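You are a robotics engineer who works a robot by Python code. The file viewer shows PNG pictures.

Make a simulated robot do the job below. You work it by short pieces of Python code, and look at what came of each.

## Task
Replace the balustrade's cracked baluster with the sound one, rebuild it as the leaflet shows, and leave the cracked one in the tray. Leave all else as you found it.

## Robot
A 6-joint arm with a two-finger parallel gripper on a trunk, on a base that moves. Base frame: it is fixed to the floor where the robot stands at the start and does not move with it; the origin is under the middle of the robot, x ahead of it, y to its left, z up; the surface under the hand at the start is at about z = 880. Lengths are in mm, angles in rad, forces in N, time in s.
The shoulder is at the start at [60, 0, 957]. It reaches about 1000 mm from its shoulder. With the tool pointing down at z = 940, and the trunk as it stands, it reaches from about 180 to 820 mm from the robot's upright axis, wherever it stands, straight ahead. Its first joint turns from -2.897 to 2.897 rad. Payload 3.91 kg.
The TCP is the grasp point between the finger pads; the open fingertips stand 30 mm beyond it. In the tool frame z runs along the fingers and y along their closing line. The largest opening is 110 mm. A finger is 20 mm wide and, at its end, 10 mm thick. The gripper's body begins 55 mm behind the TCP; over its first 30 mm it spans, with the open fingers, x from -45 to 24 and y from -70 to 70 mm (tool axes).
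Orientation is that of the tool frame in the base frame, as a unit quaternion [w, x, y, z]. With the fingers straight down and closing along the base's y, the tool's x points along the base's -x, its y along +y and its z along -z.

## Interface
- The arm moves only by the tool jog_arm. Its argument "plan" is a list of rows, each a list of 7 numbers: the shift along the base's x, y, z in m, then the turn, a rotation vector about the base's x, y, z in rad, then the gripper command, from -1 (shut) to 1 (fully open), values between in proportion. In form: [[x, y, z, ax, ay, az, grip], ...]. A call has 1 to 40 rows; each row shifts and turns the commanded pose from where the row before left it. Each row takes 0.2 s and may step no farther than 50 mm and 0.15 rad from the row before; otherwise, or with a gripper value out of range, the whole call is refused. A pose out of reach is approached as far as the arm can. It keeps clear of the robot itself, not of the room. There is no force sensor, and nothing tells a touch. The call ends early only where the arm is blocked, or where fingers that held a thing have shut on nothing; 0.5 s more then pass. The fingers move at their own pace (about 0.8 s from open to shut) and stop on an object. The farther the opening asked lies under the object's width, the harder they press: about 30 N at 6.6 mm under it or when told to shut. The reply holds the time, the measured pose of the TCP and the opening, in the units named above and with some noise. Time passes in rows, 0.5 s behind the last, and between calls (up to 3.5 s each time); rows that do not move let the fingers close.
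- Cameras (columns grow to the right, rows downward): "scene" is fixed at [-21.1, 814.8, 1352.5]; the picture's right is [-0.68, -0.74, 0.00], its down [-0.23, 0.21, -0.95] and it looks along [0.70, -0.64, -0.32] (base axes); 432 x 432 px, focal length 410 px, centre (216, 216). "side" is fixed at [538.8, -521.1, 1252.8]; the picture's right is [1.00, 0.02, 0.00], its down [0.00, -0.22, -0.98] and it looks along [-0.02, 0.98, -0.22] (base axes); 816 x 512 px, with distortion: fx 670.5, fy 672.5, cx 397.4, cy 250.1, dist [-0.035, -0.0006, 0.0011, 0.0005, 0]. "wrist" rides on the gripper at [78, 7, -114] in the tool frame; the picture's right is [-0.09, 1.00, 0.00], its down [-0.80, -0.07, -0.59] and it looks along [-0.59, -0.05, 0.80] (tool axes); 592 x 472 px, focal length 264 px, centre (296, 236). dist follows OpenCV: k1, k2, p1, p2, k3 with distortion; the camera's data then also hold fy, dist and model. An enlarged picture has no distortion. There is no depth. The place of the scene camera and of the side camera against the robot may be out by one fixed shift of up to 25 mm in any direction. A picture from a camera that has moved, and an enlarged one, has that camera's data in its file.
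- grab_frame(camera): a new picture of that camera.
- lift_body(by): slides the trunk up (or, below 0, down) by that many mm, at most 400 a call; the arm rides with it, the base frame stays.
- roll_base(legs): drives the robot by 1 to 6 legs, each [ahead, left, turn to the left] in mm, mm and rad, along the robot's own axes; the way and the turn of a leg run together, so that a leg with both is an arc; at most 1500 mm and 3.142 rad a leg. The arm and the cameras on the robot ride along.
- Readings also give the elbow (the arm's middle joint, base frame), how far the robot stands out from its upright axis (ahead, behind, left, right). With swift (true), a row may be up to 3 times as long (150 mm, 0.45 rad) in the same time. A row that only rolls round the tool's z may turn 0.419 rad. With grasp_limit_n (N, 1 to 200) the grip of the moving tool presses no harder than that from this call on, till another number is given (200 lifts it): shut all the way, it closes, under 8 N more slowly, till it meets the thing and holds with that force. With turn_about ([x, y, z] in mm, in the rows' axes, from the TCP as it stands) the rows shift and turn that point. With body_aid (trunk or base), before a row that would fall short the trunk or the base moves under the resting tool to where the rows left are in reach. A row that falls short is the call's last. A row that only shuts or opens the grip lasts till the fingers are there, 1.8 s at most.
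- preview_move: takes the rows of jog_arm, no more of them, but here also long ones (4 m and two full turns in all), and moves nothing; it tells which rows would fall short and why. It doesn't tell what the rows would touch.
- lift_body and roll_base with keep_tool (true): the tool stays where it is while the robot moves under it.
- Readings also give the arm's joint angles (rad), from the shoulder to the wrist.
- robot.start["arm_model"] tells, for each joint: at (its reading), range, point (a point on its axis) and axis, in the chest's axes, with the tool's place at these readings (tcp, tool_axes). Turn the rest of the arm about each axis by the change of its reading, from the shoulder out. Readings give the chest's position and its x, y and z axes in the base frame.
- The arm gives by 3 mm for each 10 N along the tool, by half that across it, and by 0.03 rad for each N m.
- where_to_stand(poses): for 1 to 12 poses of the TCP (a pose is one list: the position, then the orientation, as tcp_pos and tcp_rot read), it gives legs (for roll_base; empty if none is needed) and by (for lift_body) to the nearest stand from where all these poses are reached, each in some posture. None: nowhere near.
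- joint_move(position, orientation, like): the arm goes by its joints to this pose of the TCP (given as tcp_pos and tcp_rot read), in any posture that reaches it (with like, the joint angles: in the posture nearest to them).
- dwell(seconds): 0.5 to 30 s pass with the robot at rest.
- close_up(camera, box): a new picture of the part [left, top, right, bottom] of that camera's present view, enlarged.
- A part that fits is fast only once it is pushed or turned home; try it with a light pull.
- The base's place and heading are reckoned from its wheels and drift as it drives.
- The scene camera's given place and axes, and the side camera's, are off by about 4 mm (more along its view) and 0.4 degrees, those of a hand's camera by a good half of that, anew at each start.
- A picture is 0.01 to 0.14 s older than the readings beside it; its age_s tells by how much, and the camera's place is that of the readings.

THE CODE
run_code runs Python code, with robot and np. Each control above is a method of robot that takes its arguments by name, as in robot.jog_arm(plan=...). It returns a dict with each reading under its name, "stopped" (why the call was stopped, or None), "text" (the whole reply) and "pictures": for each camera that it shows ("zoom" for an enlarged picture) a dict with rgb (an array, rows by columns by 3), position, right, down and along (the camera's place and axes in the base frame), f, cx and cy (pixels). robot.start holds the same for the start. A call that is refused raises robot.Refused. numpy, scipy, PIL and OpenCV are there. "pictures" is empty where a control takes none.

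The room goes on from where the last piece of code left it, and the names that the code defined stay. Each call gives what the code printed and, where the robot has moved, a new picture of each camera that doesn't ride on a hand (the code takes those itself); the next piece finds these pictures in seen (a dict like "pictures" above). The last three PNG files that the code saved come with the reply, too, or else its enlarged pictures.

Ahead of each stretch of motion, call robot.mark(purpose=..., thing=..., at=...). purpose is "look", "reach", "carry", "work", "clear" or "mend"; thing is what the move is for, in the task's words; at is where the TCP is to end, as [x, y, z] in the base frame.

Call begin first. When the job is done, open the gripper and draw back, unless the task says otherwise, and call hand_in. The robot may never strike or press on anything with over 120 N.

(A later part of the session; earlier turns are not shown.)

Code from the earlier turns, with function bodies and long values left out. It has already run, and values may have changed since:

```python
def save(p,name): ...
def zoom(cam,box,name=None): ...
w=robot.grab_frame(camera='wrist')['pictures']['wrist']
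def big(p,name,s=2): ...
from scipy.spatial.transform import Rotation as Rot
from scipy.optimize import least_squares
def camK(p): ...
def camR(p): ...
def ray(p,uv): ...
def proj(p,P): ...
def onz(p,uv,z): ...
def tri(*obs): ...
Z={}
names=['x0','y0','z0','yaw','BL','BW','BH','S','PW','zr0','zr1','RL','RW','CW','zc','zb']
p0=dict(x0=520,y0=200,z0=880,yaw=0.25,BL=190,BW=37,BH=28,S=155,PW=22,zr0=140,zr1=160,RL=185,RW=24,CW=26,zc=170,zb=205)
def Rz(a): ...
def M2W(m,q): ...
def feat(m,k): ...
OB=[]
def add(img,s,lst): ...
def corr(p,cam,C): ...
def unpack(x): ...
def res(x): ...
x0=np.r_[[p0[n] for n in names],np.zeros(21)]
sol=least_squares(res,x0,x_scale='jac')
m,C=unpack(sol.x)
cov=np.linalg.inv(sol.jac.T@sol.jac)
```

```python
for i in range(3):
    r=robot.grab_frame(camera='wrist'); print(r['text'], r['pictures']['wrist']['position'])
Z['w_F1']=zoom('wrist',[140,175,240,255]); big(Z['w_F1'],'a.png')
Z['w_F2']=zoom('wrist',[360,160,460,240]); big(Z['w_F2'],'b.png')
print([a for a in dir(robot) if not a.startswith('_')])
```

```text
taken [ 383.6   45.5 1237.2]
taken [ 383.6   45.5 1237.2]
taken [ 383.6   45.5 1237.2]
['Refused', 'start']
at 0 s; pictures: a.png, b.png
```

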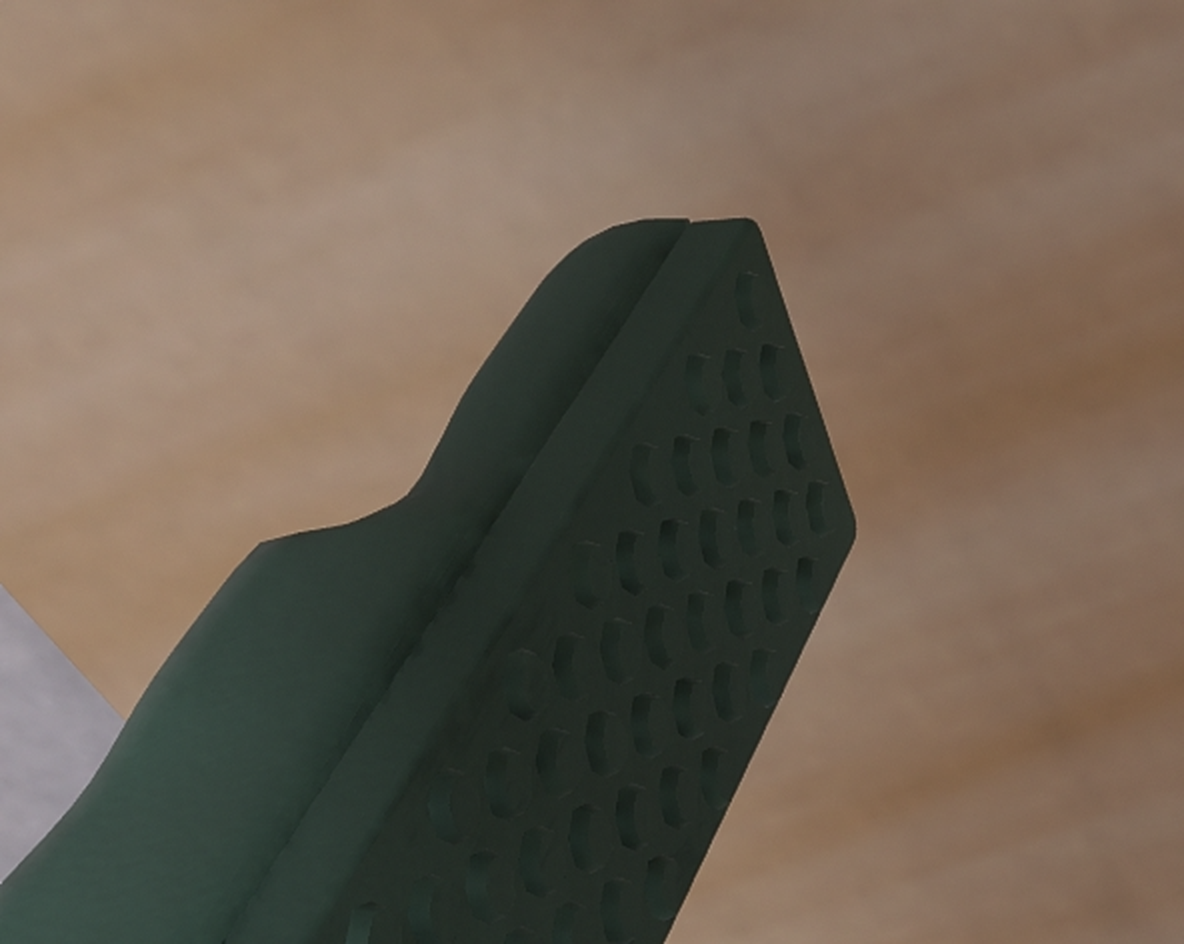

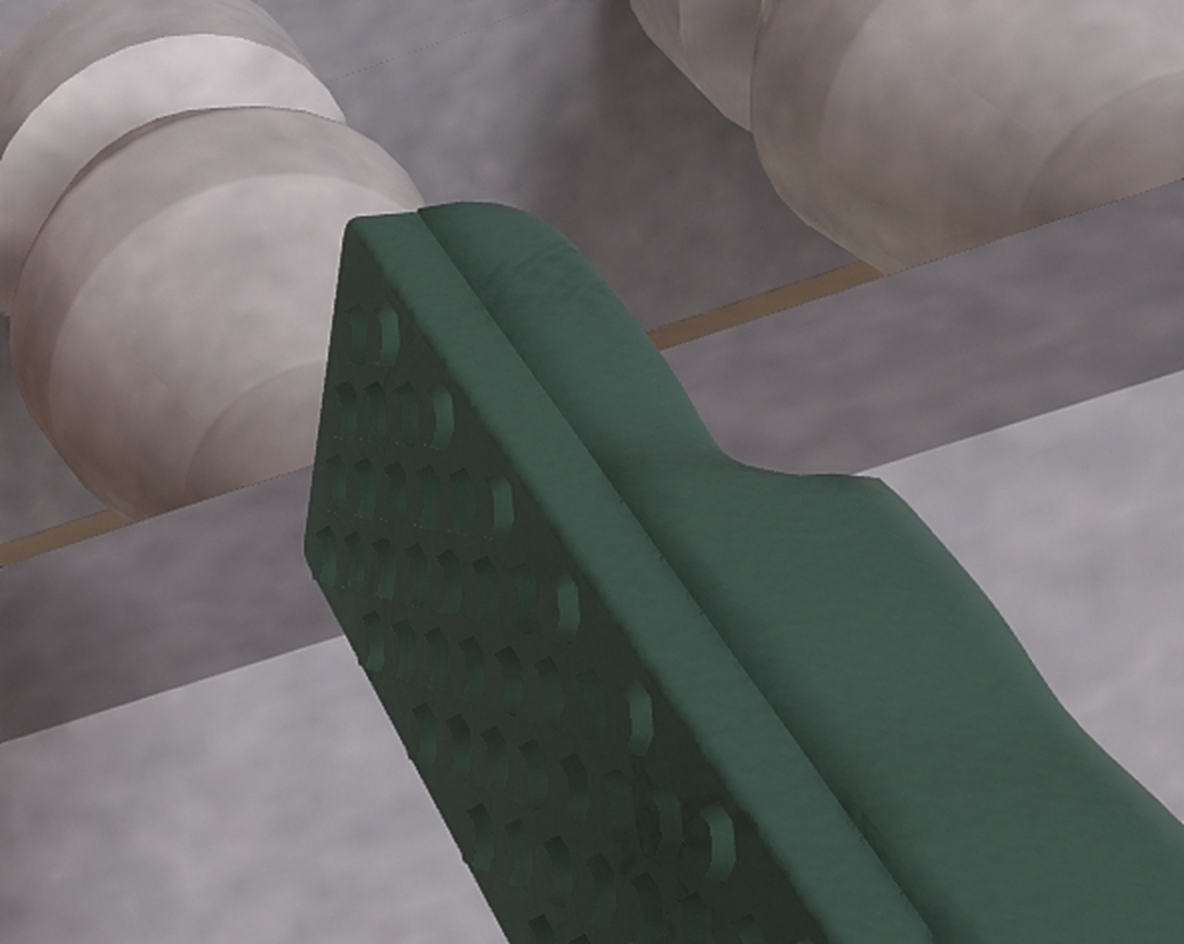

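```python
def q2R(q): return Rot.from_quat([q[1],q[2],q[3],q[0]]).as_matrix()
RD=np.diag([-1.,1,-1])
FO=[('w_F1',(10,-55,30),(755/2,217/2),3),('w_F1',(-10,-55,30),(858/2,532/2),3),('w_F2',(10,55,30),(346/2,217/2),3),('w_F2',(-10,55,30),(303/2,553/2),3),
('sc_F',(-10,-55,30),(528/2,617/2),1),('sc_F',(10,-55,30),(609/2,632/2),1),('sc_F',(10,55,30),(303/2,735/2),1),('sd_F',(-10,55,30),(455,339),1.5),('sd_F',(0,-64,30),(362,474),1.5)]
def res2(x):
    r=list(res(x[:37])); m,C=unpack(x); T=x[37:40]
    for img,t,uv,s in FO: r+=list((proj(corr(Z[img],img.split('_')[0],C),T+RD@np.array(t,float))[0]-uv)/s)
    r+=list((T-np.array([461.5,38.7,1123.0]))/0.4)
    return np.array(r)
sol=least_squares(res2,np.r_[sol.x[:37],461.2,39.6,1122.3],x_scale='jac'); m,C=unpack(sol.x)
cov=np.linalg.inv(sol.jac.T@sol.jac)
print({k:(round(float(v),3),round(float(s),3)) for (k,v),s in zip(m.items(),np.sqrt(np.diag(cov)))}); 
for k,v in C.items(): print(k,v[:3],v[3:]*1000)
print(sol.fun[-21:],sol.x[37:], np.sqrt(np.mean(sol.fun[:len(OB)*2]**2)))
def cz(k): return corr(Z[k],k.split('_')[0],C)
def W2M(P): return (np.array(P)-np.array([m['x0'],m['y0'],m['z0']]))@Rz(m['yaw'])
Z['sc_S']=zoom('scene',[0,285,80,365]); big(Z['sc_S'],'a.png')
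Z['sd_S']=zoom('side',[405,238,541,323]); big(Z['sd_S'],'b.png')
Z['sc_T']=zoom('scene',[135,195,235,295]); big(Z['sc_T'],'c.png')
```

```text
{'x0': (492.425, 0.53), 'y0': (226.926, 0.681), 'z0': (893.649, 0.764), 'yaw': (0.297, 0.002), 'BL': (223.753, 0.614), 'BW': (42.022, 0.137), 'BH': (29.384, 0.168), 'S': (178.85, 0.522), 'PW': (23.593, 0.088), 'zr0': (139.222, 0.439), 'zr1': (161.248, 0.49), 'RL': (213.642, 0.597), 'RW': (25.838, 0.104), 'CW': (28.578, 0.084), 'zc': (172.437, 0.519), 'zb': (210.87, 0.634)}
shift [-10.75  -4.39  -3.59] []
sc [1.82 3.44 8.04] [10.7   3.13  1.39]
sd [-0.46 -4.58  3.94] [ 1.92 -2.19  2.37]
w [ 0.51 -0.41 -0.1 ] [ 1.14 -1.87 -1.66]
[ 0.63 -1.54  1.22  0.43 -0.7  -0.95 -1.02  1.58 -0.86 -1.04 -0.45  0.46  0.59 -0.67 -0.75 -0.47 -0.19  0.2   0.09 -0.11  0.05] [ 461.53   38.66 1123.02] 0.9545863480169928
at 0 s; pictures: a.png, b.png, c.png
```

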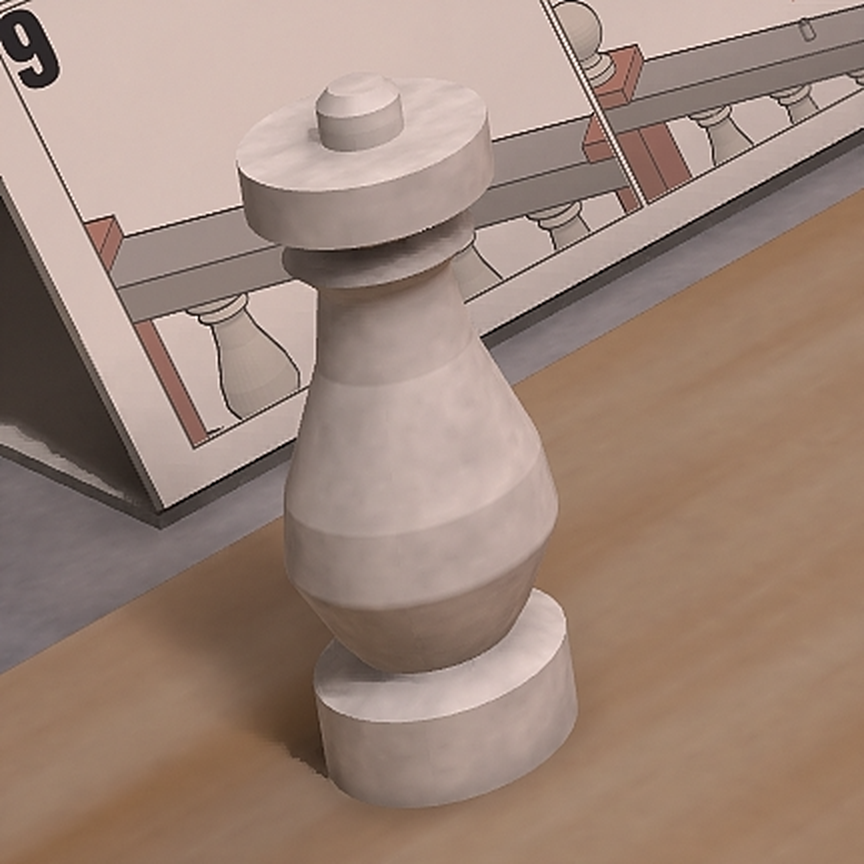

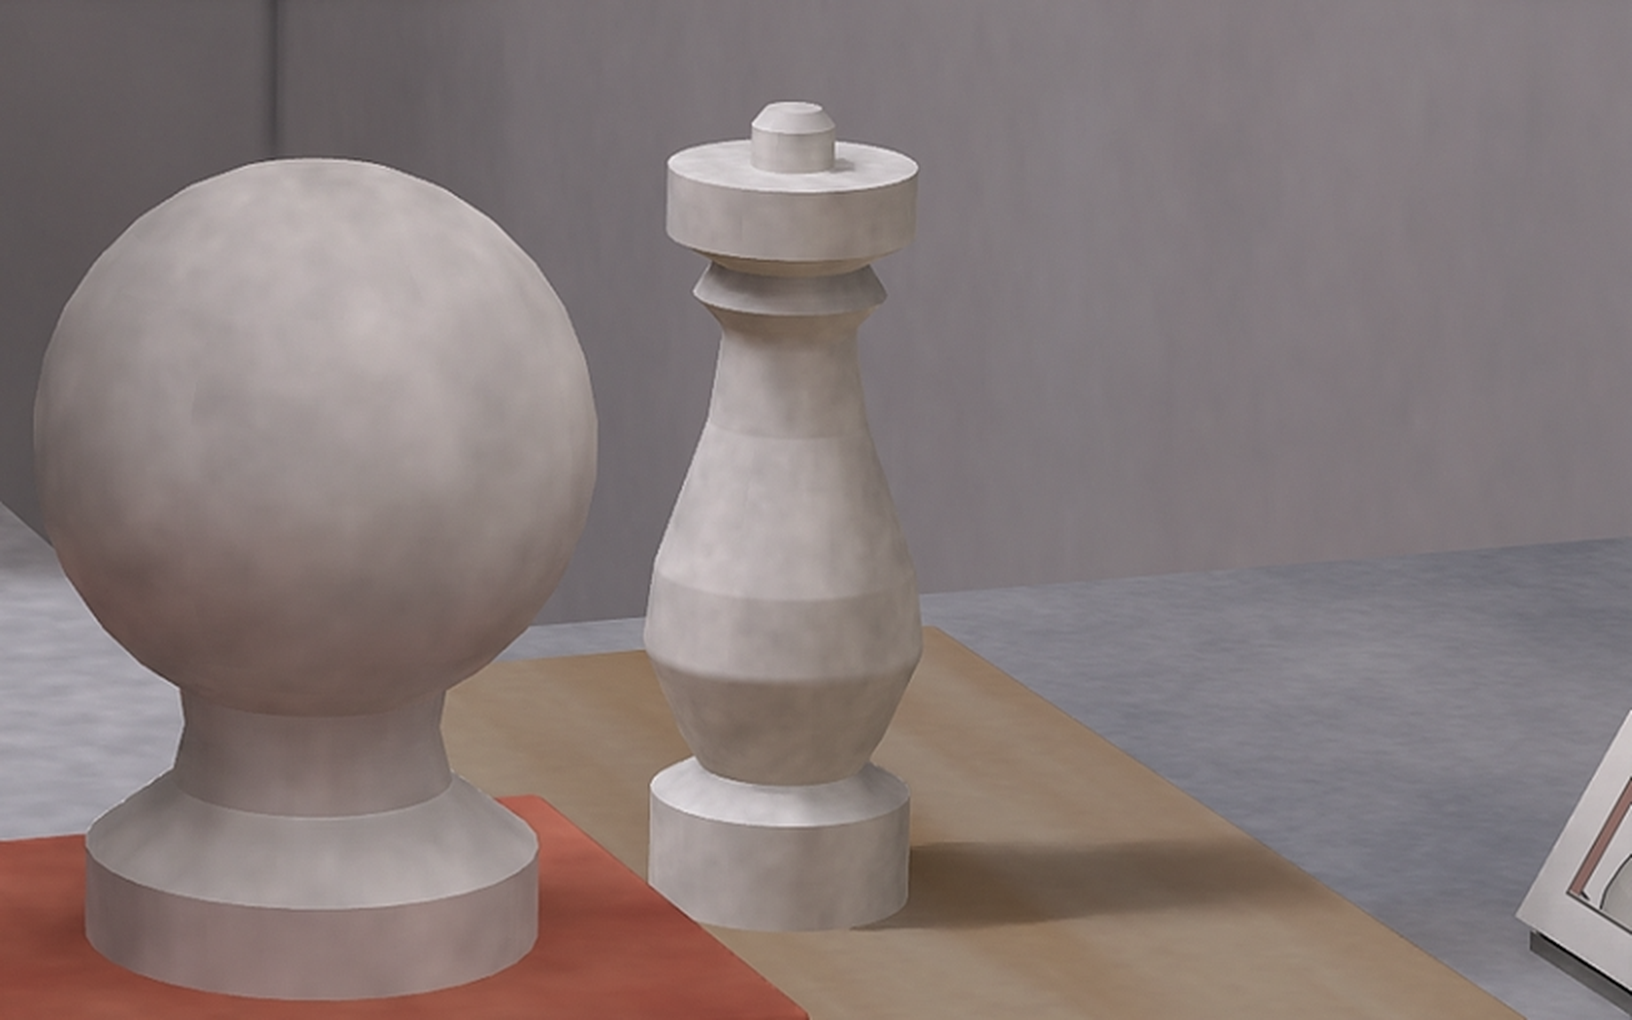

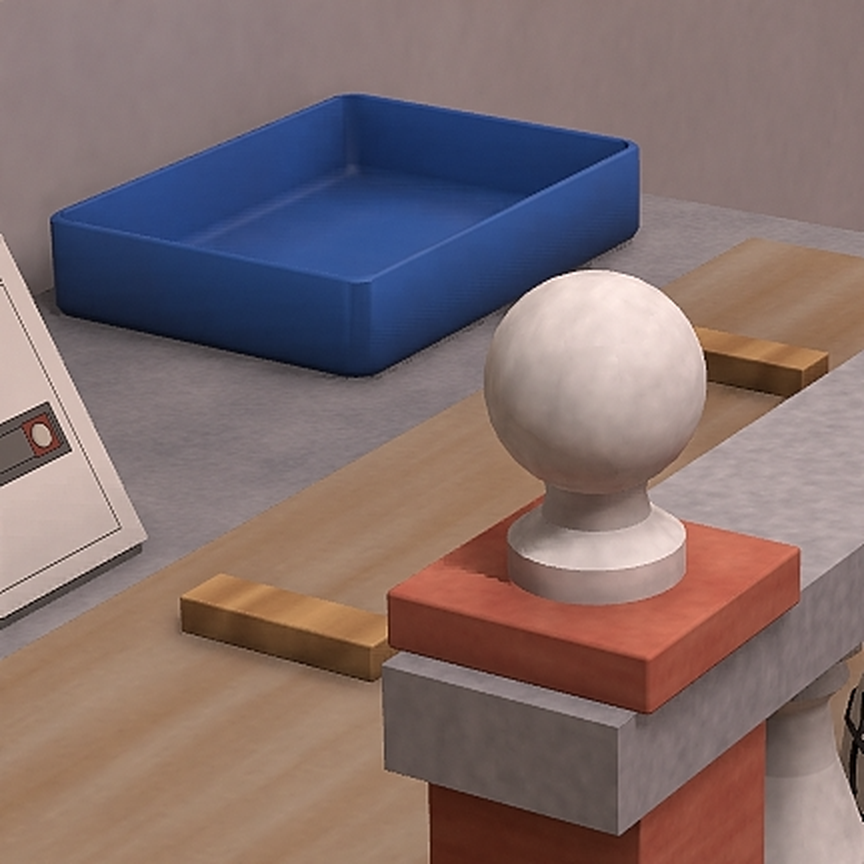

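```python
def pt(n,P): print(n,np.round(P,1),'M',np.round(W2M(P),1))
h=lambda u,v:(u/2,v/2)
X,e=tri((cz('sc_S'),h(357,82)),(cz('sd_S'),h(794,107)));pt('spare stub top',X);print(e)
X,e=tri((cz('sc_S'),h(362,134)),(cz('sd_S'),h(793,165)));pt('spare top',X);print(e)
X,e=tri((cz('sc_S'),h(451,738)),(cz('sd_S'),h(778,893)));pt('spare bot',X);print(e)
d=(X-cz('sd_S')['position'])@cz('sd_S')['along']; print('mm/px big',d/cz('sd_S')['f']/2)
z0=m['z0']
for n,uv in [('blk1 a',(181,632)),('blk1 b',(372,681))]: pt(n,onz(cz('sc_T'),h(*uv),z0))
for n,uv in [('blk1 ta',(181,598)),('blk1 tb',(371,647)),('blk1 tc',(222,574)),('blk2 t',(803,368)),('blk2 t2',(829,353))]: pt(n,onz(cz('sc_T'),h(*uv),z0+12))
Z['sd_B']=zoom('side',[520,340,816,512])
for n,uv in [('blk1',(149,220)),('blk1',(284,201)),('blk1',(126,204)),('leaflet',(468,248)),('leaf back',(812,195))]: pt(n,onz(cz('sd_B'),uv,z0))
for n,uv in [('blk1t',(149,197)),('blk1t',(285,178)),('blk1t',(126,180)),('blk1t',(262,161)),('blk2t',(718,477))]: pt(n,onz(cz('sd_B'),uv,z0+12))
for n,uv in [('tray',(56,314)),('tray',(362,380)),('tray',(640,235))]: pt(n,onz(cz('sc_T'),h(*uv),z0-6))
for n,uv in [('trayt',(48,216)),('trayt',(362,285)),('trayt',(642,143)),('trayt',(348,92))]: pt(n,onz(cz('sc_T'),h(*uv),z0+32))
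for n,uv in [('strip',(38,841)),('strip',(70,860)),('strip',(343,643)),('leafL',(30,667)),('leafR',(303,516)),('board',(704,491)),('bench',(721,492))]: pt(n,onz(cz('sc_full'),h(*uv),z0))
X,e=tri((cz('sc_full'),h(211,320)),(cz('sd_full'),(815,197)));pt('leaf top R',X);print(e)
X,e=tri((cz('sc_R'),h(182,285)),(cz('sd_F'),(553,141)));pt('urn top',X);print(e)
for n,uv in [('board',(207,358)),('bench',(137,364)),('board',(990,0))]: pt(n,onz(cz('w_full'),h(*uv),z0))
pt('board far',onz(cz('sd_S'),h(935,627),z0)); pt('board far',onz(cz('sd_F'),(118,455),z0))
c=cz('sd_S'); B=M2W(m,[0,-m['S'],m['zb']]); print('ball d',563/2/c['f']*((B-c['position'])@c['along']),'foot',452/2/c['f']*((B-[0,0,35]-c['position'])@c['along']))
c=cz('sd_F'); B=M2W(m,[0,0,200]); print('urn d',143/c['f']*((B-c['position'])@c['along']))
```

```text
spare stub top [ 629.9  612.5 1011.2] M [244.1 328.6 117.5]
[0.51, 0.51]
spare top [ 629.9  613.  1002.4] M [244.3 329.  108.8]
[0.39, 0.39]
spare bot [629.9 613.5 892.4] M [244.5 329.5  -1.2]
[0.19, 0.19]
mm/px big 0.14713148157325934
blk1 a [782.6 264.7 893.6] M [288.6 -48.7   0. ]
blk1 b [717.7 243.4 893.6] M [220.2 -50.1   0. ]
blk1 ta [780.5 265.5 905.6] M [286.8 -47.3  12. ]
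blk1 tb [715.6 245.  905.6] M [218.7 -47.9  12. ]
blk1 tc [786.4 246.5 905.6] M [286.9 -67.2  12. ]
blk2 t [792.1  -3.2 905.6] M [ 219.4 -307.7   12. ]
blk2 t2 [796.5 -20.3 905.6] M [ 218.6 -325.3   12. ]
blk1 [723.1 224.9 893.6] M [220.1 -69.3   0. ]
blk1 [789.  245.3 893.6] M [289.  -69.1   0. ]
blk1 [716.6 241.  893.6] M [218.5 -52.    0. ]
leaflet [853.4 200.2 893.6] M [ 337.4 -131.1    0. ]
leaf back [1031.6  255.4  893.6] M [ 524.  -130.4    0. ]
blk1t [722.  222.8 905.6] M [218.3 -71.   12. ]
blk1t [788.  243.6 905.6] M [287.6 -70.5  12. ]
blk1t [715.8 240.3 905.6] M [217.6 -52.5  12. ]
blk1t [783.2 262.  905.6] M [288.3 -51.5  12. ]
blk2t [857.8  14.5 905.6] M [ 287.4 -309.9   12. ]
tray [1058.3  130.   887.6] M [ 512.8 -258.    -6. ]
tray [924.7  87.9 887.6] M [ 372.7 -259.3   -6. ]
tray [977.9 -93.5 887.6] M [ 370.6 -448.3   -6. ]
trayt [1061.2  129.1  925.6] M [ 515.4 -259.8   32. ]
trayt [919.6  90.4 925.6] M [ 368.6 -255.4   32. ]
trayt [978.9 -95.8 925.6] M [ 370.9 -450.8   32. ]
trayt [1116.5  -53.8  925.6] M [ 514.7 -450.8   32. ]
strip [497.8 695.2 893.6] M [141.9 446.3   0. ]
strip [465.5 684.8 893.6] M [108.1 445.8   0. ]
strip [555.2 385.6 893.6] M [106.4 133.4   0. ]
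leafL [723.7 628.2 893.6] M [338.5 316.2   0. ]
leafR [844.5 236.3 893.6] M [339.4 -94.    0. ]
board [ 520.9 -246.4  893.6] M [-111.1 -461.     0. ]
bench [ 502.  -261.1  893.6] M [-133.4 -469.5    0. ]
leaf top R [1002.8  265.6 1145.4] M [ 499.4 -112.1  251.8]
[0.51, 0.51]
urn top [ 492.6  226.6 1124.2] M [  0.1  -0.4 230.6]
[0.3, 0.3]
board [ 513.3 -236.9  893.6] M [-115.6 -449.7    0. ]
bench [ 513.4 -288.5  893.6] M [-130.6 -499.     0. ]
board [367.6 240.3 893.6] M [-115.5   49.3    0. ]
board far [667.2 752.8 893.6] M [320.8 451.8   0. ]
board far [251.3 622.8 893.6] M [-114.9  449.1    0. ]
ball d 41.6389057910717 foot 33.85037756705767
urn d 46.342878347240784
at 0 s; pictures: 039_zoom.png
```

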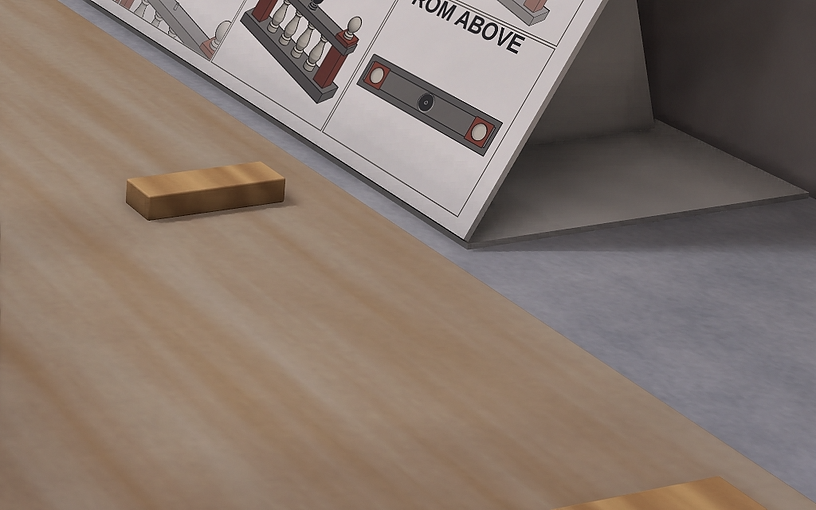

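```python
AM=robot.start['arm_model']; QA=np.array(AM['at']); QP=np.array(AM['point']); QX=np.array(AM['axis']); QR=np.array(AM['range'])
JI=[0,1,3,4,5,6]
def FK(q,chest):
    R=np.eye(3); t=np.zeros(3); pts=[]
    for i in range(7):
        pts.append(R@QP[i]+t+chest)
        if i==2: continue
        Ri=Rot.from_rotvec(QX[i]/np.linalg.norm(QX[i])*(q[i]-QA[i])).as_matrix()
        t=t+R@(QP[i]-Ri@QP[i]); R=R@Ri
    return R@np.array(AM['tcp'])+t+chest, R@np.array(AM['tool_axes']).T, np.array(pts)
def IK(P,R,chest,q0=QA):
    def f(x):
        q=np.zeros(7);q[JI]=x;p,r,_=FK(q,chest)
        return np.r_[p-P,200*Rot.from_matrix(r@R.T).as_rotvec()]
    s=least_squares(f,np.array(q0)[JI],bounds=(QR[JI,0],QR[JI,1])); q=np.zeros(7);q[JI]=s.x
    return q,np.linalg.norm(s.fun)
def TR(yaw,tilt=0): return Rz(yaw)@Rot.from_rotvec([0,-tilt,0]).as_matrix()@RD
Y=m['yaw']; YA=Y-np.pi/2
for lift in (100,150):
    ch=np.array([0.7,0.2,956.6+lift]); print('lift',lift)
    for n,q,R in [('rest',[253.5,-189,52],TR(YA)),('rest hi',[253.5,-189,140],TR(YA)),('ballL hi',[0,179,290],TR(YA)),('ballL put',[0,370,46],TR(YA)),('ballR put',[0,-370,46],TR(YA)),
        ('spare30',[244,329,104],TR(.82,.52)),('spare30hi',[244,329,180],TR(.82,.52)),('spare40',[244,329,104],TR(.82,.7)),
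        ('tray45',[415,-310,100],TR(0.05,.785)),('tray50',[415,-310,100],TR(0.05,.87)),('tray55',[415,-310,100],TR(0.05,.96)),('tray55hi',[415,-310,190],TR(0.05,.96)),('tray60c',[430,-330,100],TR(0.05,1.05)),('crk55',[0,36,133],TR(Y,.96)),('crk40',[0,36,133],TR(Y,.7))]:
        P=M2W(m,q); j,e=IK(P,R,ch); pts=FK(j,ch)[2]; print(n,P.round(),j,round(e,1),'elbow',pts[3].round(),'wrist',pts[5].round())
T0=sol.x[37:40]
def ontool(p,uv,ax,val):
    o,d=ray(p,uv); o=RD.T@(o-T0); d=RD.T@d; return o+d*(val-o[ax])/d[ax]
print('housing',ontool(cz('sc_F'),h(391,317),1,70),ontool(cz('sc_F'),h(355,313),1,70),ontool(cz('sc_F'),h(700,244),1,-70),ontool(cz('sd_F'),(251,87),1,-70),ontool(cz('sd_F'),(461,88),1,-70))
print('carrier',ontool(cz('sd_F'),(285,151),1,-70),ontool(cz('sd_F'),(285,101),1,-70),ontool(cz('sc_F'),h(328,372),0,12),ontool(cz('sc_F'),h(328,320),0,12),ontool(cz('sc_F'),h(322,258),0,10))
```

```text
lift 100
rest [790. 120. 946.] [-0.25  1.22  0.    0.49  0.    1.43  1.53] 0.0 elbow [ 435.   96. 1250.] wrist [ 790.  120. 1151.]
rest hi [ 790.  120. 1034.] [-0.25  1.16  0.    0.36  0.    1.61  1.53] 0.0 elbow [ 423.   93. 1273.] wrist [ 790.  120. 1239.]
ballL hi [ 440.  398. 1184.] [-0.93  0.56  0.    1.03  0.    1.55  2.2 ] 0.0 elbow [ 173.  150. 1447.] wrist [ 440.  398. 1389.]
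ballL put [384. 581. 940.] [-1.16  1.03  0.    0.9   0.    1.2   2.43] 0.0 elbow [ 197.  315. 1320.] wrist [ 384.  581. 1145.]
ballR put [ 601. -127.  940.] [ 0.11  0.82  0.    1.34 -0.    0.98  1.16] 0.0 elbow [ 339.  -32. 1387.] wrist [ 600. -127. 1145.]
spare30 [630. 613. 998.] [-0.91  1.19  0.    0.5  -0.06  0.93  0.11] 0.0 elbow [ 293.  300. 1264.] wrist [ 560.  538. 1176.]
spare30hi [ 630.  613. 1074.] [-0.91  1.14  0.    0.38 -0.05  1.1   0.1 ] 0.0 elbow [ 287.  292. 1281.] wrist [ 560.  538. 1252.]
spare40 [630. 613. 998.] [-0.91  1.12  0.    0.71 -0.11  0.61  0.16] 0.0 elbow [ 283.  289. 1289.] wrist [ 540.  516. 1154.]
tray45 [980.  52. 994.] [-0.14  1.39  0.    0.19 -0.09  0.79  0.13] 0.0 elbow [ 470.   58. 1184.] wrist [ 835.   44. 1139.]
tray50 [980.  52. 994.] [-0.14  1.34  0.    0.33 -0.12  0.61  0.16] 0.0 elbow [ 464.   58. 1203.] wrist [ 823.   44. 1126.]
tray55 [980.  52. 994.] [-0.14  1.32  0.    0.44 -0.18  0.44  0.22] 0.0 elbow [ 459.   57. 1214.] wrist [ 812.   43. 1111.]
tray55hi [ 980.   52. 1084.] [-0.14  1.24  0.    0.33 -0.13  0.61  0.16] 0.0 elbow [ 447.   56. 1243.] wrist [ 812.   43. 1201.]
tray60c [1000.   37.  994.] [-0.12  1.37  0.    0.37 -0.17  0.36  0.2 ] 0.0 elbow [ 468.   50. 1192.] wrist [ 822.   28. 1096.]
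crk55 [ 482.  261. 1027.] [-0.72  0.44  0.    1.84  1.4  -0.35 -1.14] 0.0 elbow [ 165.   92. 1467.] wrist [ 321.  212. 1144.]
crk40 [ 482.  261. 1027.] [-0.61  0.46  0.    2.05 -1.76  0.21  2.01] 0.0 elbow [ 179.   83. 1465.] wrist [ 356.  223. 1183.]
lift 150
rest [790. 120. 946.] [-0.25  1.28  0.    0.52  0.    1.35  1.53] 0.0 elbow [ 445.   99. 1279.] wrist [ 790.  120. 1151.]
rest hi [ 790.  120. 1034.] [-0.25  1.19  0.    0.45  0.    1.5   1.53] 0.0 elbow [ 429.   95. 1312.] wrist [ 790.  120. 1239.]
ballL hi [ 440.  398. 1184.] [-0.93  0.59  0.    1.13  0.    1.42  2.2 ] 0.0 elbow [ 179.  158. 1492.] wrist [ 440.  398. 1389.]
ballL put [384. 581. 940.] [-1.16  1.1   0.    0.93  0.    1.12  2.43] 0.0 elbow [ 204.  330. 1347.] wrist [ 384.  581. 1145.]
ballR put [ 601. -127.  940.] [ 0.11  0.9   0.    1.36 -0.    0.88  1.16] 0.0 elbow [ 364.  -35. 1413.] wrist [ 600. -127. 1145.]
spare30 [630. 613. 998.] [-0.91  1.23  0.    0.55 -0.06  0.84  0.12] 0.0 elbow [ 299.  308. 1296.] wrist [ 560.  538. 1176.]
spare30hi [ 630.  613. 1074.] [-0.91  1.17  0.    0.47 -0.05  0.99  0.11] 0.0 elbow [ 291.  297. 1322.] wrist [ 560.  538. 1252.]
spare40 [630. 613. 998.] [-0.91  1.18  0.    0.75 -0.12  0.52  0.18] 0.0 elbow [ 291.  299. 1318.] wrist [ 540.  516. 1154.]
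tray45 [980.  52. 994.] [-0.14  1.43  0.    0.23 -0.1   0.7   0.14] 0.0 elbow [ 475.   59. 1215.] wrist [ 835.   44. 1139.]
tray50 [980.  52. 994.] [-0.14  1.4   0.    0.35 -0.14  0.53  0.18] 0.0 elbow [ 471.   59. 1230.] wrist [ 823.   44. 1126.]
tray55 [980.  52. 994.] [-0.14  1.38  0.    0.46 -0.22  0.36  0.26] 0.0 elbow [ 468.   58. 1239.] wrist [ 812.   43. 1111.]
tray55hi [ 980.   52. 1084.] [-0.14  1.28  0.    0.4  -0.16  0.51  0.19] 0.0 elbow [ 453.   57. 1280.] wrist [ 812.   43. 1201.]
tray60c [1000.   37.  994.] [ 0.04  1.43  0.    0.39 -2.84 -0.28  2.81] 0.0 elbow [ 479.  -19. 1215.] wrist [ 822.   28. 1096.]
crk55 [ 482.  261. 1027.] [-0.78  0.59  0.    1.89  1.06 -0.45 -0.72] 0.0 elbow [ 200.  137. 1493.] wrist [ 321.  212. 1144.]
crk40 [ 482.  261. 1027.] [-0.52  0.57  0.    2.04 -2.4   0.21  2.58] 0.0 elbow [ 224.   93. 1496.] wrist [ 356.  223. 1183.]
housing [ 32.53  70.   -58.48] [ 24.67  70.   -58.08] [ 14.17 -70.   -52.2 ] [ 20.34 -70.   -56.85] [-23.8  -70.   -56.66]
carrier [ 13.62 -70.   -43.23] [ 13.28 -70.   -53.89] [ 12.    58.63 -43.28] [ 12.    59.85 -53.51] [ 10.    60.32 -65.2 ]
at 0 s; pictures: none, as the robot has not moved
```

```python
Z['sc_bench']=zoom('scene',[220,230,432,432]); big(Z['sc_bench'],'a.png')
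Z['sd_bench']=zoom('side',[120,290,400,512]); save(Z['sd_bench'],'b.png')
Z['w_bench']=zoom('wrist',[100,0,440,200]); big(Z['w_bench'],'c.png')
for st,lift in (((-450,-90),70),((-450,-110),70),((-450,-90),100)):
    ch=np.array([st[0],st[1],956.6+lift-m['z0']]); print(st,'lift',lift,M2W(m,[*st,0]))
    for n,q,R in [('rest hi',[253.5,-189,190],TR(-np.pi/2)),('ballL hi',[0,179,290],TR(-np.pi/2)),('ballR hi',[0,-179,290],TR(-np.pi/2)),('ballL put',[0,370,46],TR(-np.pi/2)),('capR put',[0,-290,32],TR(-np.pi/2)),
        ('spare0',[244,329,114],TR(0.3,0)),('spare0hi',[244,329,180],TR(0.3,0)),('spare20',[244,329,110],TR(0.4,.35)),
        ('tray25',[420,-315,100],TR(-.2,.44)),('tray30',[420,-315,100],TR(-.2,.52)),('tray30hi',[420,-315,160],TR(-.2,.52)),('tray35',[430,-330,100],TR(-.2,.61)),('crk30',[0,36,133],TR(0,.52)),('crk35',[0,36,133],TR(0,.61)),('crk20',[0,36,133],TR(0,.35))]:
        j,e=IK(np.array(q),R,ch); pts=FK(j,ch)[2]; print(n,q,j,round(e,1),'elbow',pts[3].round(),'wrist',pts[5].round())
```

```text
(-450, -90) lift 70 [ 88.37   9.35 893.65]
rest hi [253.5, -189, 190] [ 0.05  0.85  0.    0.75 -0.    1.54  1.52] 0.0 elbow [-101. -105.  455.] wrist [ 253. -189.  395.]
ballL hi [0, 179, 290] [-0.74  0.37  0.    1.21  0.    1.55  2.31] 0.0 elbow [-309.  -15.  552.] wrist [ -0. 179. 495.]
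ballR hi [0, -179, 290] [ 0.06  0.2   0.    1.42 -0.    1.52  1.51] 0.0 elbow [-352.  -93.  564.] wrist [  -0. -179.  495.]
ballL put [0, 370, 46] [-0.98  0.87  0.    1.14  0.    1.13  2.55] 0.0 elbow [-225.  155.  449.] wrist [ -0. 370. 251.]
capR put [0, -290, 32] [ 0.32  0.6   0.    1.71 -0.    0.83  1.25] 0.0 elbow [-200. -154.  516.] wrist [  -0. -290.  237.]
spare0 [244, 329, 114] [-0.67  1.26  0.    0.15  0.    1.73  0.37] 0.0 elbow [-81. 155. 312.] wrist [244. 329. 319.]
spare0hi [244, 329, 180] [-0.67  1.23  0.    0.03 -0.    1.85  0.37] 7.3 elbow [-86. 152. 323.] wrist [236. 323. 383.]
spare20 [244, 329, 110] [-0.7   1.02  0.    0.71 -0.11  1.08  0.33] 0.0 elbow [-130.  128.  401.] wrist [179. 302. 303.]
tray25 [420, -315, 100] [ 0.19  1.24  0.    0.3  -0.    1.17  0.01] 0.0 elbow [  -8. -165.  322.] wrist [ 334. -298.  285.]
tray30 [420, -315, 100] [ 0.19  1.18  0.    0.43 -0.    1.01  0.01] 0.0 elbow [ -18. -163.  342.] wrist [ 320. -295.  278.]
tray30hi [420, -315, 160] [ 0.19  1.16  0.    0.32 -0.    1.15  0.01] 0.0 elbow [ -24. -162.  352.] wrist [ 320. -295.  338.]
tray35 [430, -330, 100] [ 0.21  1.18  0.    0.45  0.01  0.89 -0.01] 0.0 elbow [ -20. -169.  342.] wrist [ 315. -307.  268.]
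crk30 [0, 36, 133] [-0.58  0.24  0.    2.08 -0.65  0.46  1.11] 0.0 elbow [-346.  -61.  563.] wrist [-102.   36.  311.]
crk35 [0, 36, 133] [-0.55  0.24  0.    2.16 -0.99  0.37  1.43] 0.0 elbow [-346.  -63.  563.] wrist [-117.   36.  301.]
crk20 [0, 36, 133] [-0.56  0.27  0.    1.93 -0.3   0.67  0.77] 0.0 elbow [-336.  -56.  561.] wrist [-70.  36. 326.]
(-450, -110) lift 70 [ 94.22  -9.78 893.65]
rest hi [253.5, -189, 190] [ 0.02  0.84  0.    0.76 -0.    1.54  1.55] 0.0 elbow [-103. -116.  457.] wrist [ 253. -189.  395.]
ballL hi [0, 179, 290] [-0.77  0.4   0.    1.18  0.    1.56  2.34] 0.0 elbow [-303.  -25.  548.] wrist [ -0. 179. 495.]
ballR hi [0, -179, 290] [ 0.01  0.2   0.    1.43 -0.    1.52  1.56] 0.0 elbow [-356. -111.  565.] wrist [  -0. -179.  495.]
ballL put [0, 370, 46] [-0.99  0.9   0.    1.08  0.    1.16  2.56] 0.0 elbow [-224.  146.  440.] wrist [ -0. 370. 251.]
capR put [0, -290, 32] [ 0.28  0.59  0.    1.74 -0.    0.82  1.29] 0.0 elbow [-202. -164.  519.] wrist [  -0. -290.  237.]
spare0 [244, 329, 114] [-0.69  1.32  0.    0.03 -0.    1.78  0.39] 2.0 elbow [-79. 147. 289.] wrist [242. 327. 319.]
spare0hi [244, 329, 180] [-0.69  1.24  0.    0.03 -0.    1.82  0.39] 14.9 elbow [-91. 138. 322.] wrist [227. 317. 381.]
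spare20 [244, 329, 110] [-0.72  1.05  0.    0.65 -0.12  1.11  0.35] 0.0 elbow [-128.  119.  390.] wrist [179. 302. 303.]
tray25 [420, -315, 100] [ 0.17  1.21  0.    0.35 -0.02  1.14  0.04] 0.0 elbow [ -10. -174.  330.] wrist [ 334. -298.  285.]
tray30 [420, -315, 100] [ 0.17  1.16  0.    0.47 -0.02  0.99  0.04] 0.0 elbow [ -20. -172.  349.] wrist [ 320. -295.  278.]
tray30hi [420, -315, 160] [ 0.17  1.14  0.    0.36 -0.02  1.13  0.04] 0.0 elbow [ -27. -171.  360.] wrist [ 320. -295.  338.]
tray35 [430, -330, 100] [ 0.18  1.16  0.    0.5  -0.01  0.87  0.02] 0.0 elbow [ -22. -178.  349.] wrist [ 315. -307.  268.]
crk30 [0, 36, 133] [-0.63  0.26  0.    2.06 -0.67  0.49  1.17] 0.0 elbow [-341.  -74.  562.] wrist [-102.   36.  311.]
crk35 [0, 36, 133] [-0.61  0.25  0.    2.14 -1.    0.4   1.47] 0.0 elbow [-342.  -76.  562.] wrist [-117.   36.  301.]
crk20 [0, 36, 133] [-0.6   0.28  0.    1.91 -0.32  0.68  0.82] 0.0 elbow [-332.  -69.  560.] wrist [-70.  36. 326.]
(-450, -90) lift 100 [ 88.37   9.35 893.65]
rest hi [253.5, -189, 190] [ 0.05  0.87  0.    0.8  -0.    1.47  1.52] 0.0 elbow [ -96. -106.  480.] wrist [ 253. -189.  395.]
ballL hi [0, 179, 290] [-0.74  0.39  0.    1.28  0.    1.47  2.31] 0.0 elbow [-305.  -11.  580.] wrist [ -0. 179. 495.]
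ballR hi [0, -179, 290] [ 0.06  0.22  0.    1.49 -0.    1.43  1.51] 0.0 elbow [-345.  -93.  594.] wrist [  -0. -179.  495.]
ballL put [0, 370, 46] [-0.98  0.91  0.    1.16  0.    1.07  2.55] 0.0 elbow [-218.  165.  467.] wrist [ -0. 370. 251.]
capR put [0, -290, 32] [ 0.32  0.66  0.    1.73 -0.    0.75  1.25] 0.0 elbow [-178. -162.  534.] wrist [  -0. -290.  237.]
spare0 [244, 329, 114] [-0.67  1.26  0.    0.23  0.    1.65  0.37] 0.0 elbow [-81. 155. 341.] wrist [244. 329. 319.]
spare0hi [244, 329, 180] [-0.67  1.27  0.    0.03 -0.    1.83  0.37] 0.9 elbow [-80. 156. 338.] wrist [243. 328. 385.]
spare20 [244, 329, 110] [-0.7   1.04  0.    0.75 -0.12  1.02  0.34] 0.0 elbow [-125.  132.  423.] wrist [179. 302. 303.]
tray25 [420, -315, 100] [ 0.19  1.25  0.    0.35 -0.    1.1   0.01] 0.0 elbow [  -5. -165.  345.] wrist [ 334. -298.  285.]
tray30 [420, -315, 100] [ 0.19  1.2   0.    0.47 -0.01  0.95  0.01] 0.0 elbow [ -14. -164.  364.] wrist [ 320. -295.  278.]
tray30hi [420, -315, 160] [ 0.19  1.17  0.    0.38 -0.    1.08  0.01] 0.0 elbow [ -22. -162.  378.] wrist [ 320. -295.  338.]
tray35 [430, -330, 100] [ 0.21  1.21  0.    0.49  0.01  0.84 -0.01] 0.0 elbow [ -15. -170.  363.] wrist [ 315. -307.  268.]
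crk30 [0, 36, 133] [-0.55  0.31  0.    2.14 -0.84  0.35  1.3 ] 0.0 elbow [-320.  -47.  588.] wrist [-102.   36.  311.]
crk35 [0, 36, 133] [-0.47  0.31  0.    2.22 -1.37  0.27  1.77] 0.0 elbow [-317.  -52.  588.] wrist [-117.   36.  301.]
crk20 [0, 36, 133] [-0.55  0.32  0.    1.98 -0.34  0.57  0.82] 0.0 elbow [-315.  -43.  587.] wrist [-70.  36. 326.]
at 0 s; pictures: a.png, b.png, c.png
```

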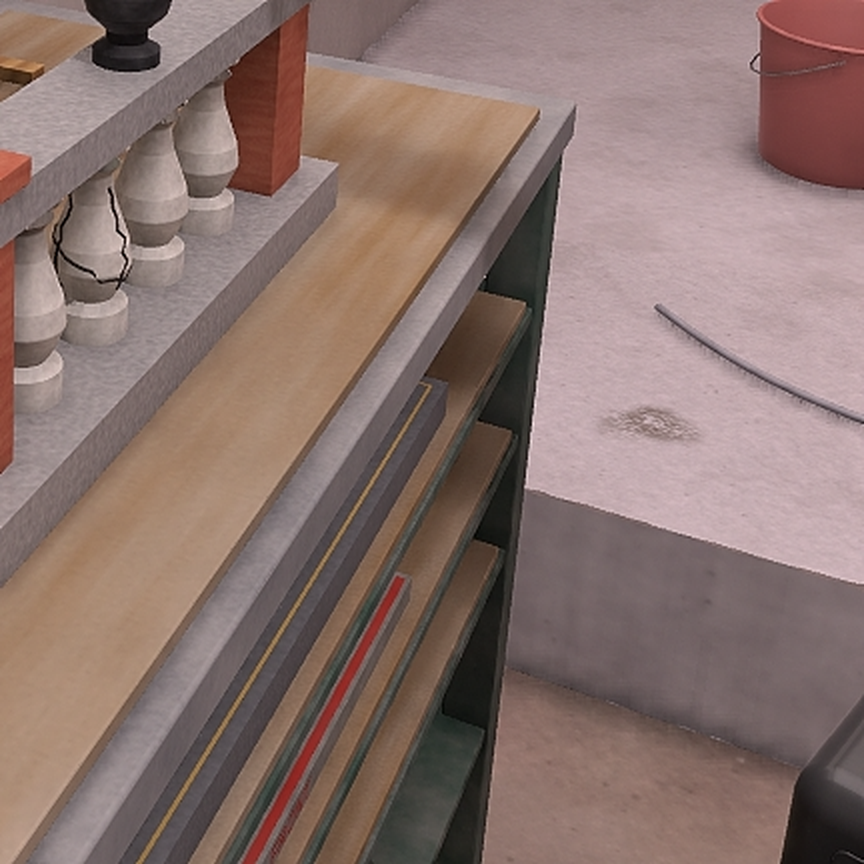

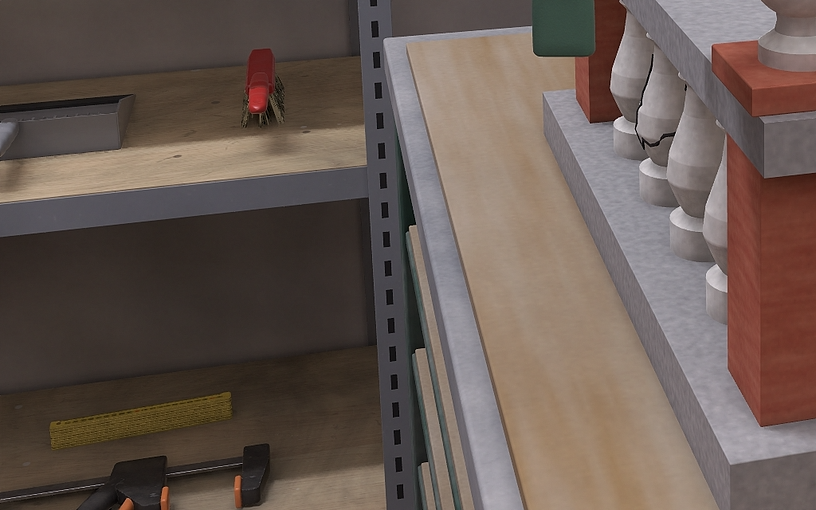

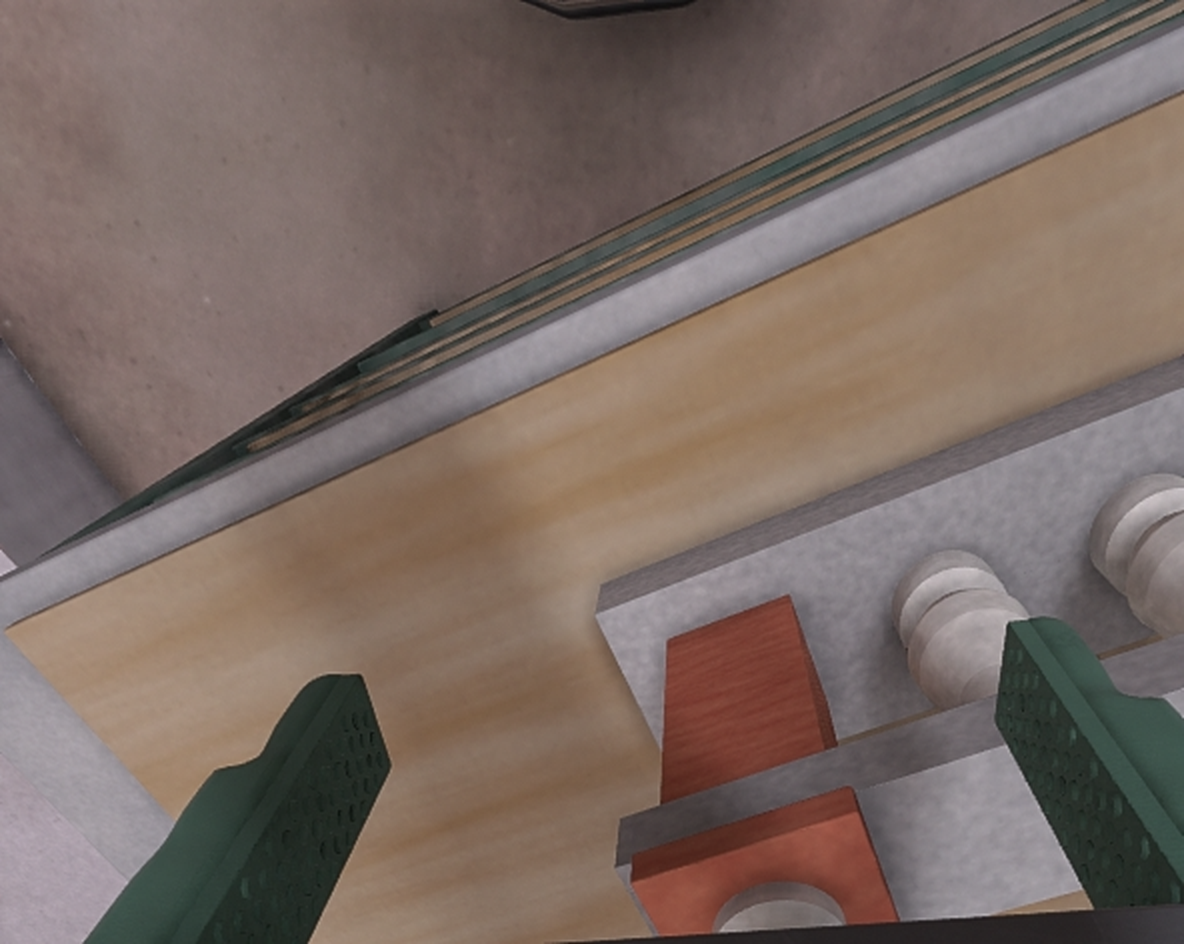

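```python
pt('step',onz(cz('sc_bench'),h(510,670),0)); pt('step',onz(cz('sc_bench'),h(790,765),0))
stepb=W2M(onz(cz('sc_bench'),h(790,765),0))[1]
assert stepb<-500
def show(r): print({k:r[k] for k in ('stopped','clock','tcp_pos','tcp_rot','grip_width','joint angles','robot x, y, heading','chest position') if k in r})
robot.mark(purpose='reach',thing='right ball of the balustrade',at=[float(v) for v in M2W(m,[0,-m['S'],m['zb']+8])])
r=robot.lift_body(by=70); show(r)
Z['w_l1']=zoom('wrist',[250,130,440,280]); Z['w_l2']=zoom('wrist',[400,60,592,260]); rl=r
Z['sd_l']=zoom('side',[260,120,420,250]); Z['sc_l']=zoom('scene',[280,105,360,185])
if r['stopped'] is None and r['tcp_pos'][2]>1185:
    r=robot.roll_base(legs=[[88,0,0.297]]); show(r); print(r['text'])
    w=robot.grab_frame(camera='wrist')['pictures']['wrist']; big(w,'a.png'); print(w['position'])
```

```text
step [ 728.3 -722.4    0. ] M [ -51.8 -976.9 -893.6]
step [ 447.4 -811.1    0. ] M [-346.4 -979.5 -893.6]
{'stopped': None, 'clock': 1.4, 'tcp_pos': [461.2, 38.3, 1192.4], 'tcp_rot': [-0.001, -0.001, 1.0, 0.0], 'grip_width': 110.1, 'joint angles': [-0.258, 0.204, 0.0, 1.396, 0.0, 1.543, 0.258], 'robot x, y, heading': [2.2, 2.3, 0.003], 'chest position': [-0.0, 0.1, 1026.1]}
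{'stopped': None, 'clock': 2.9, 'tcp_pos': [513.4, 185.0, 1193.2], 'tcp_rot': [0.0, -0.148, 0.989, 0.0], 'grip_width': 110.1, 'joint angles': [-0.26, 0.202, 0.0, 1.396, 0.0, 1.543, 0.26], 'robot x, y, heading': [85.6, 15.3, 0.3], 'chest position': [84.6, 12.9, 1026.6]}
clock: 2.9
tcp_pos: [513.4, 185.0, 1193.2]
tcp_rot: [0.0, -0.148, 0.989, 0.0]
grip_width: 110.1
joint angles: [-0.26, 0.202, 0.0, 1.396, 0.0, 1.543, 0.26]
elbow: [174.7, 50.6, 1458.1]
trunk travel left (down, up): [-441.0, 99.0]
robot x, y, heading: [85.6, 15.3, 0.3]
stands out: [504.0, 280.0, 280.0, 280.0]
chest position: [84.6, 12.9, 1026.6]
chest axes: [[0.9557, 0.2942, 0.0001], [-0.2942, 0.9557, 0.0], [-0.0001, 0.0, 1.0]]
[ 438.2  169.2 1308.2]
at 3 s; pictures: scene, side, a.png
```

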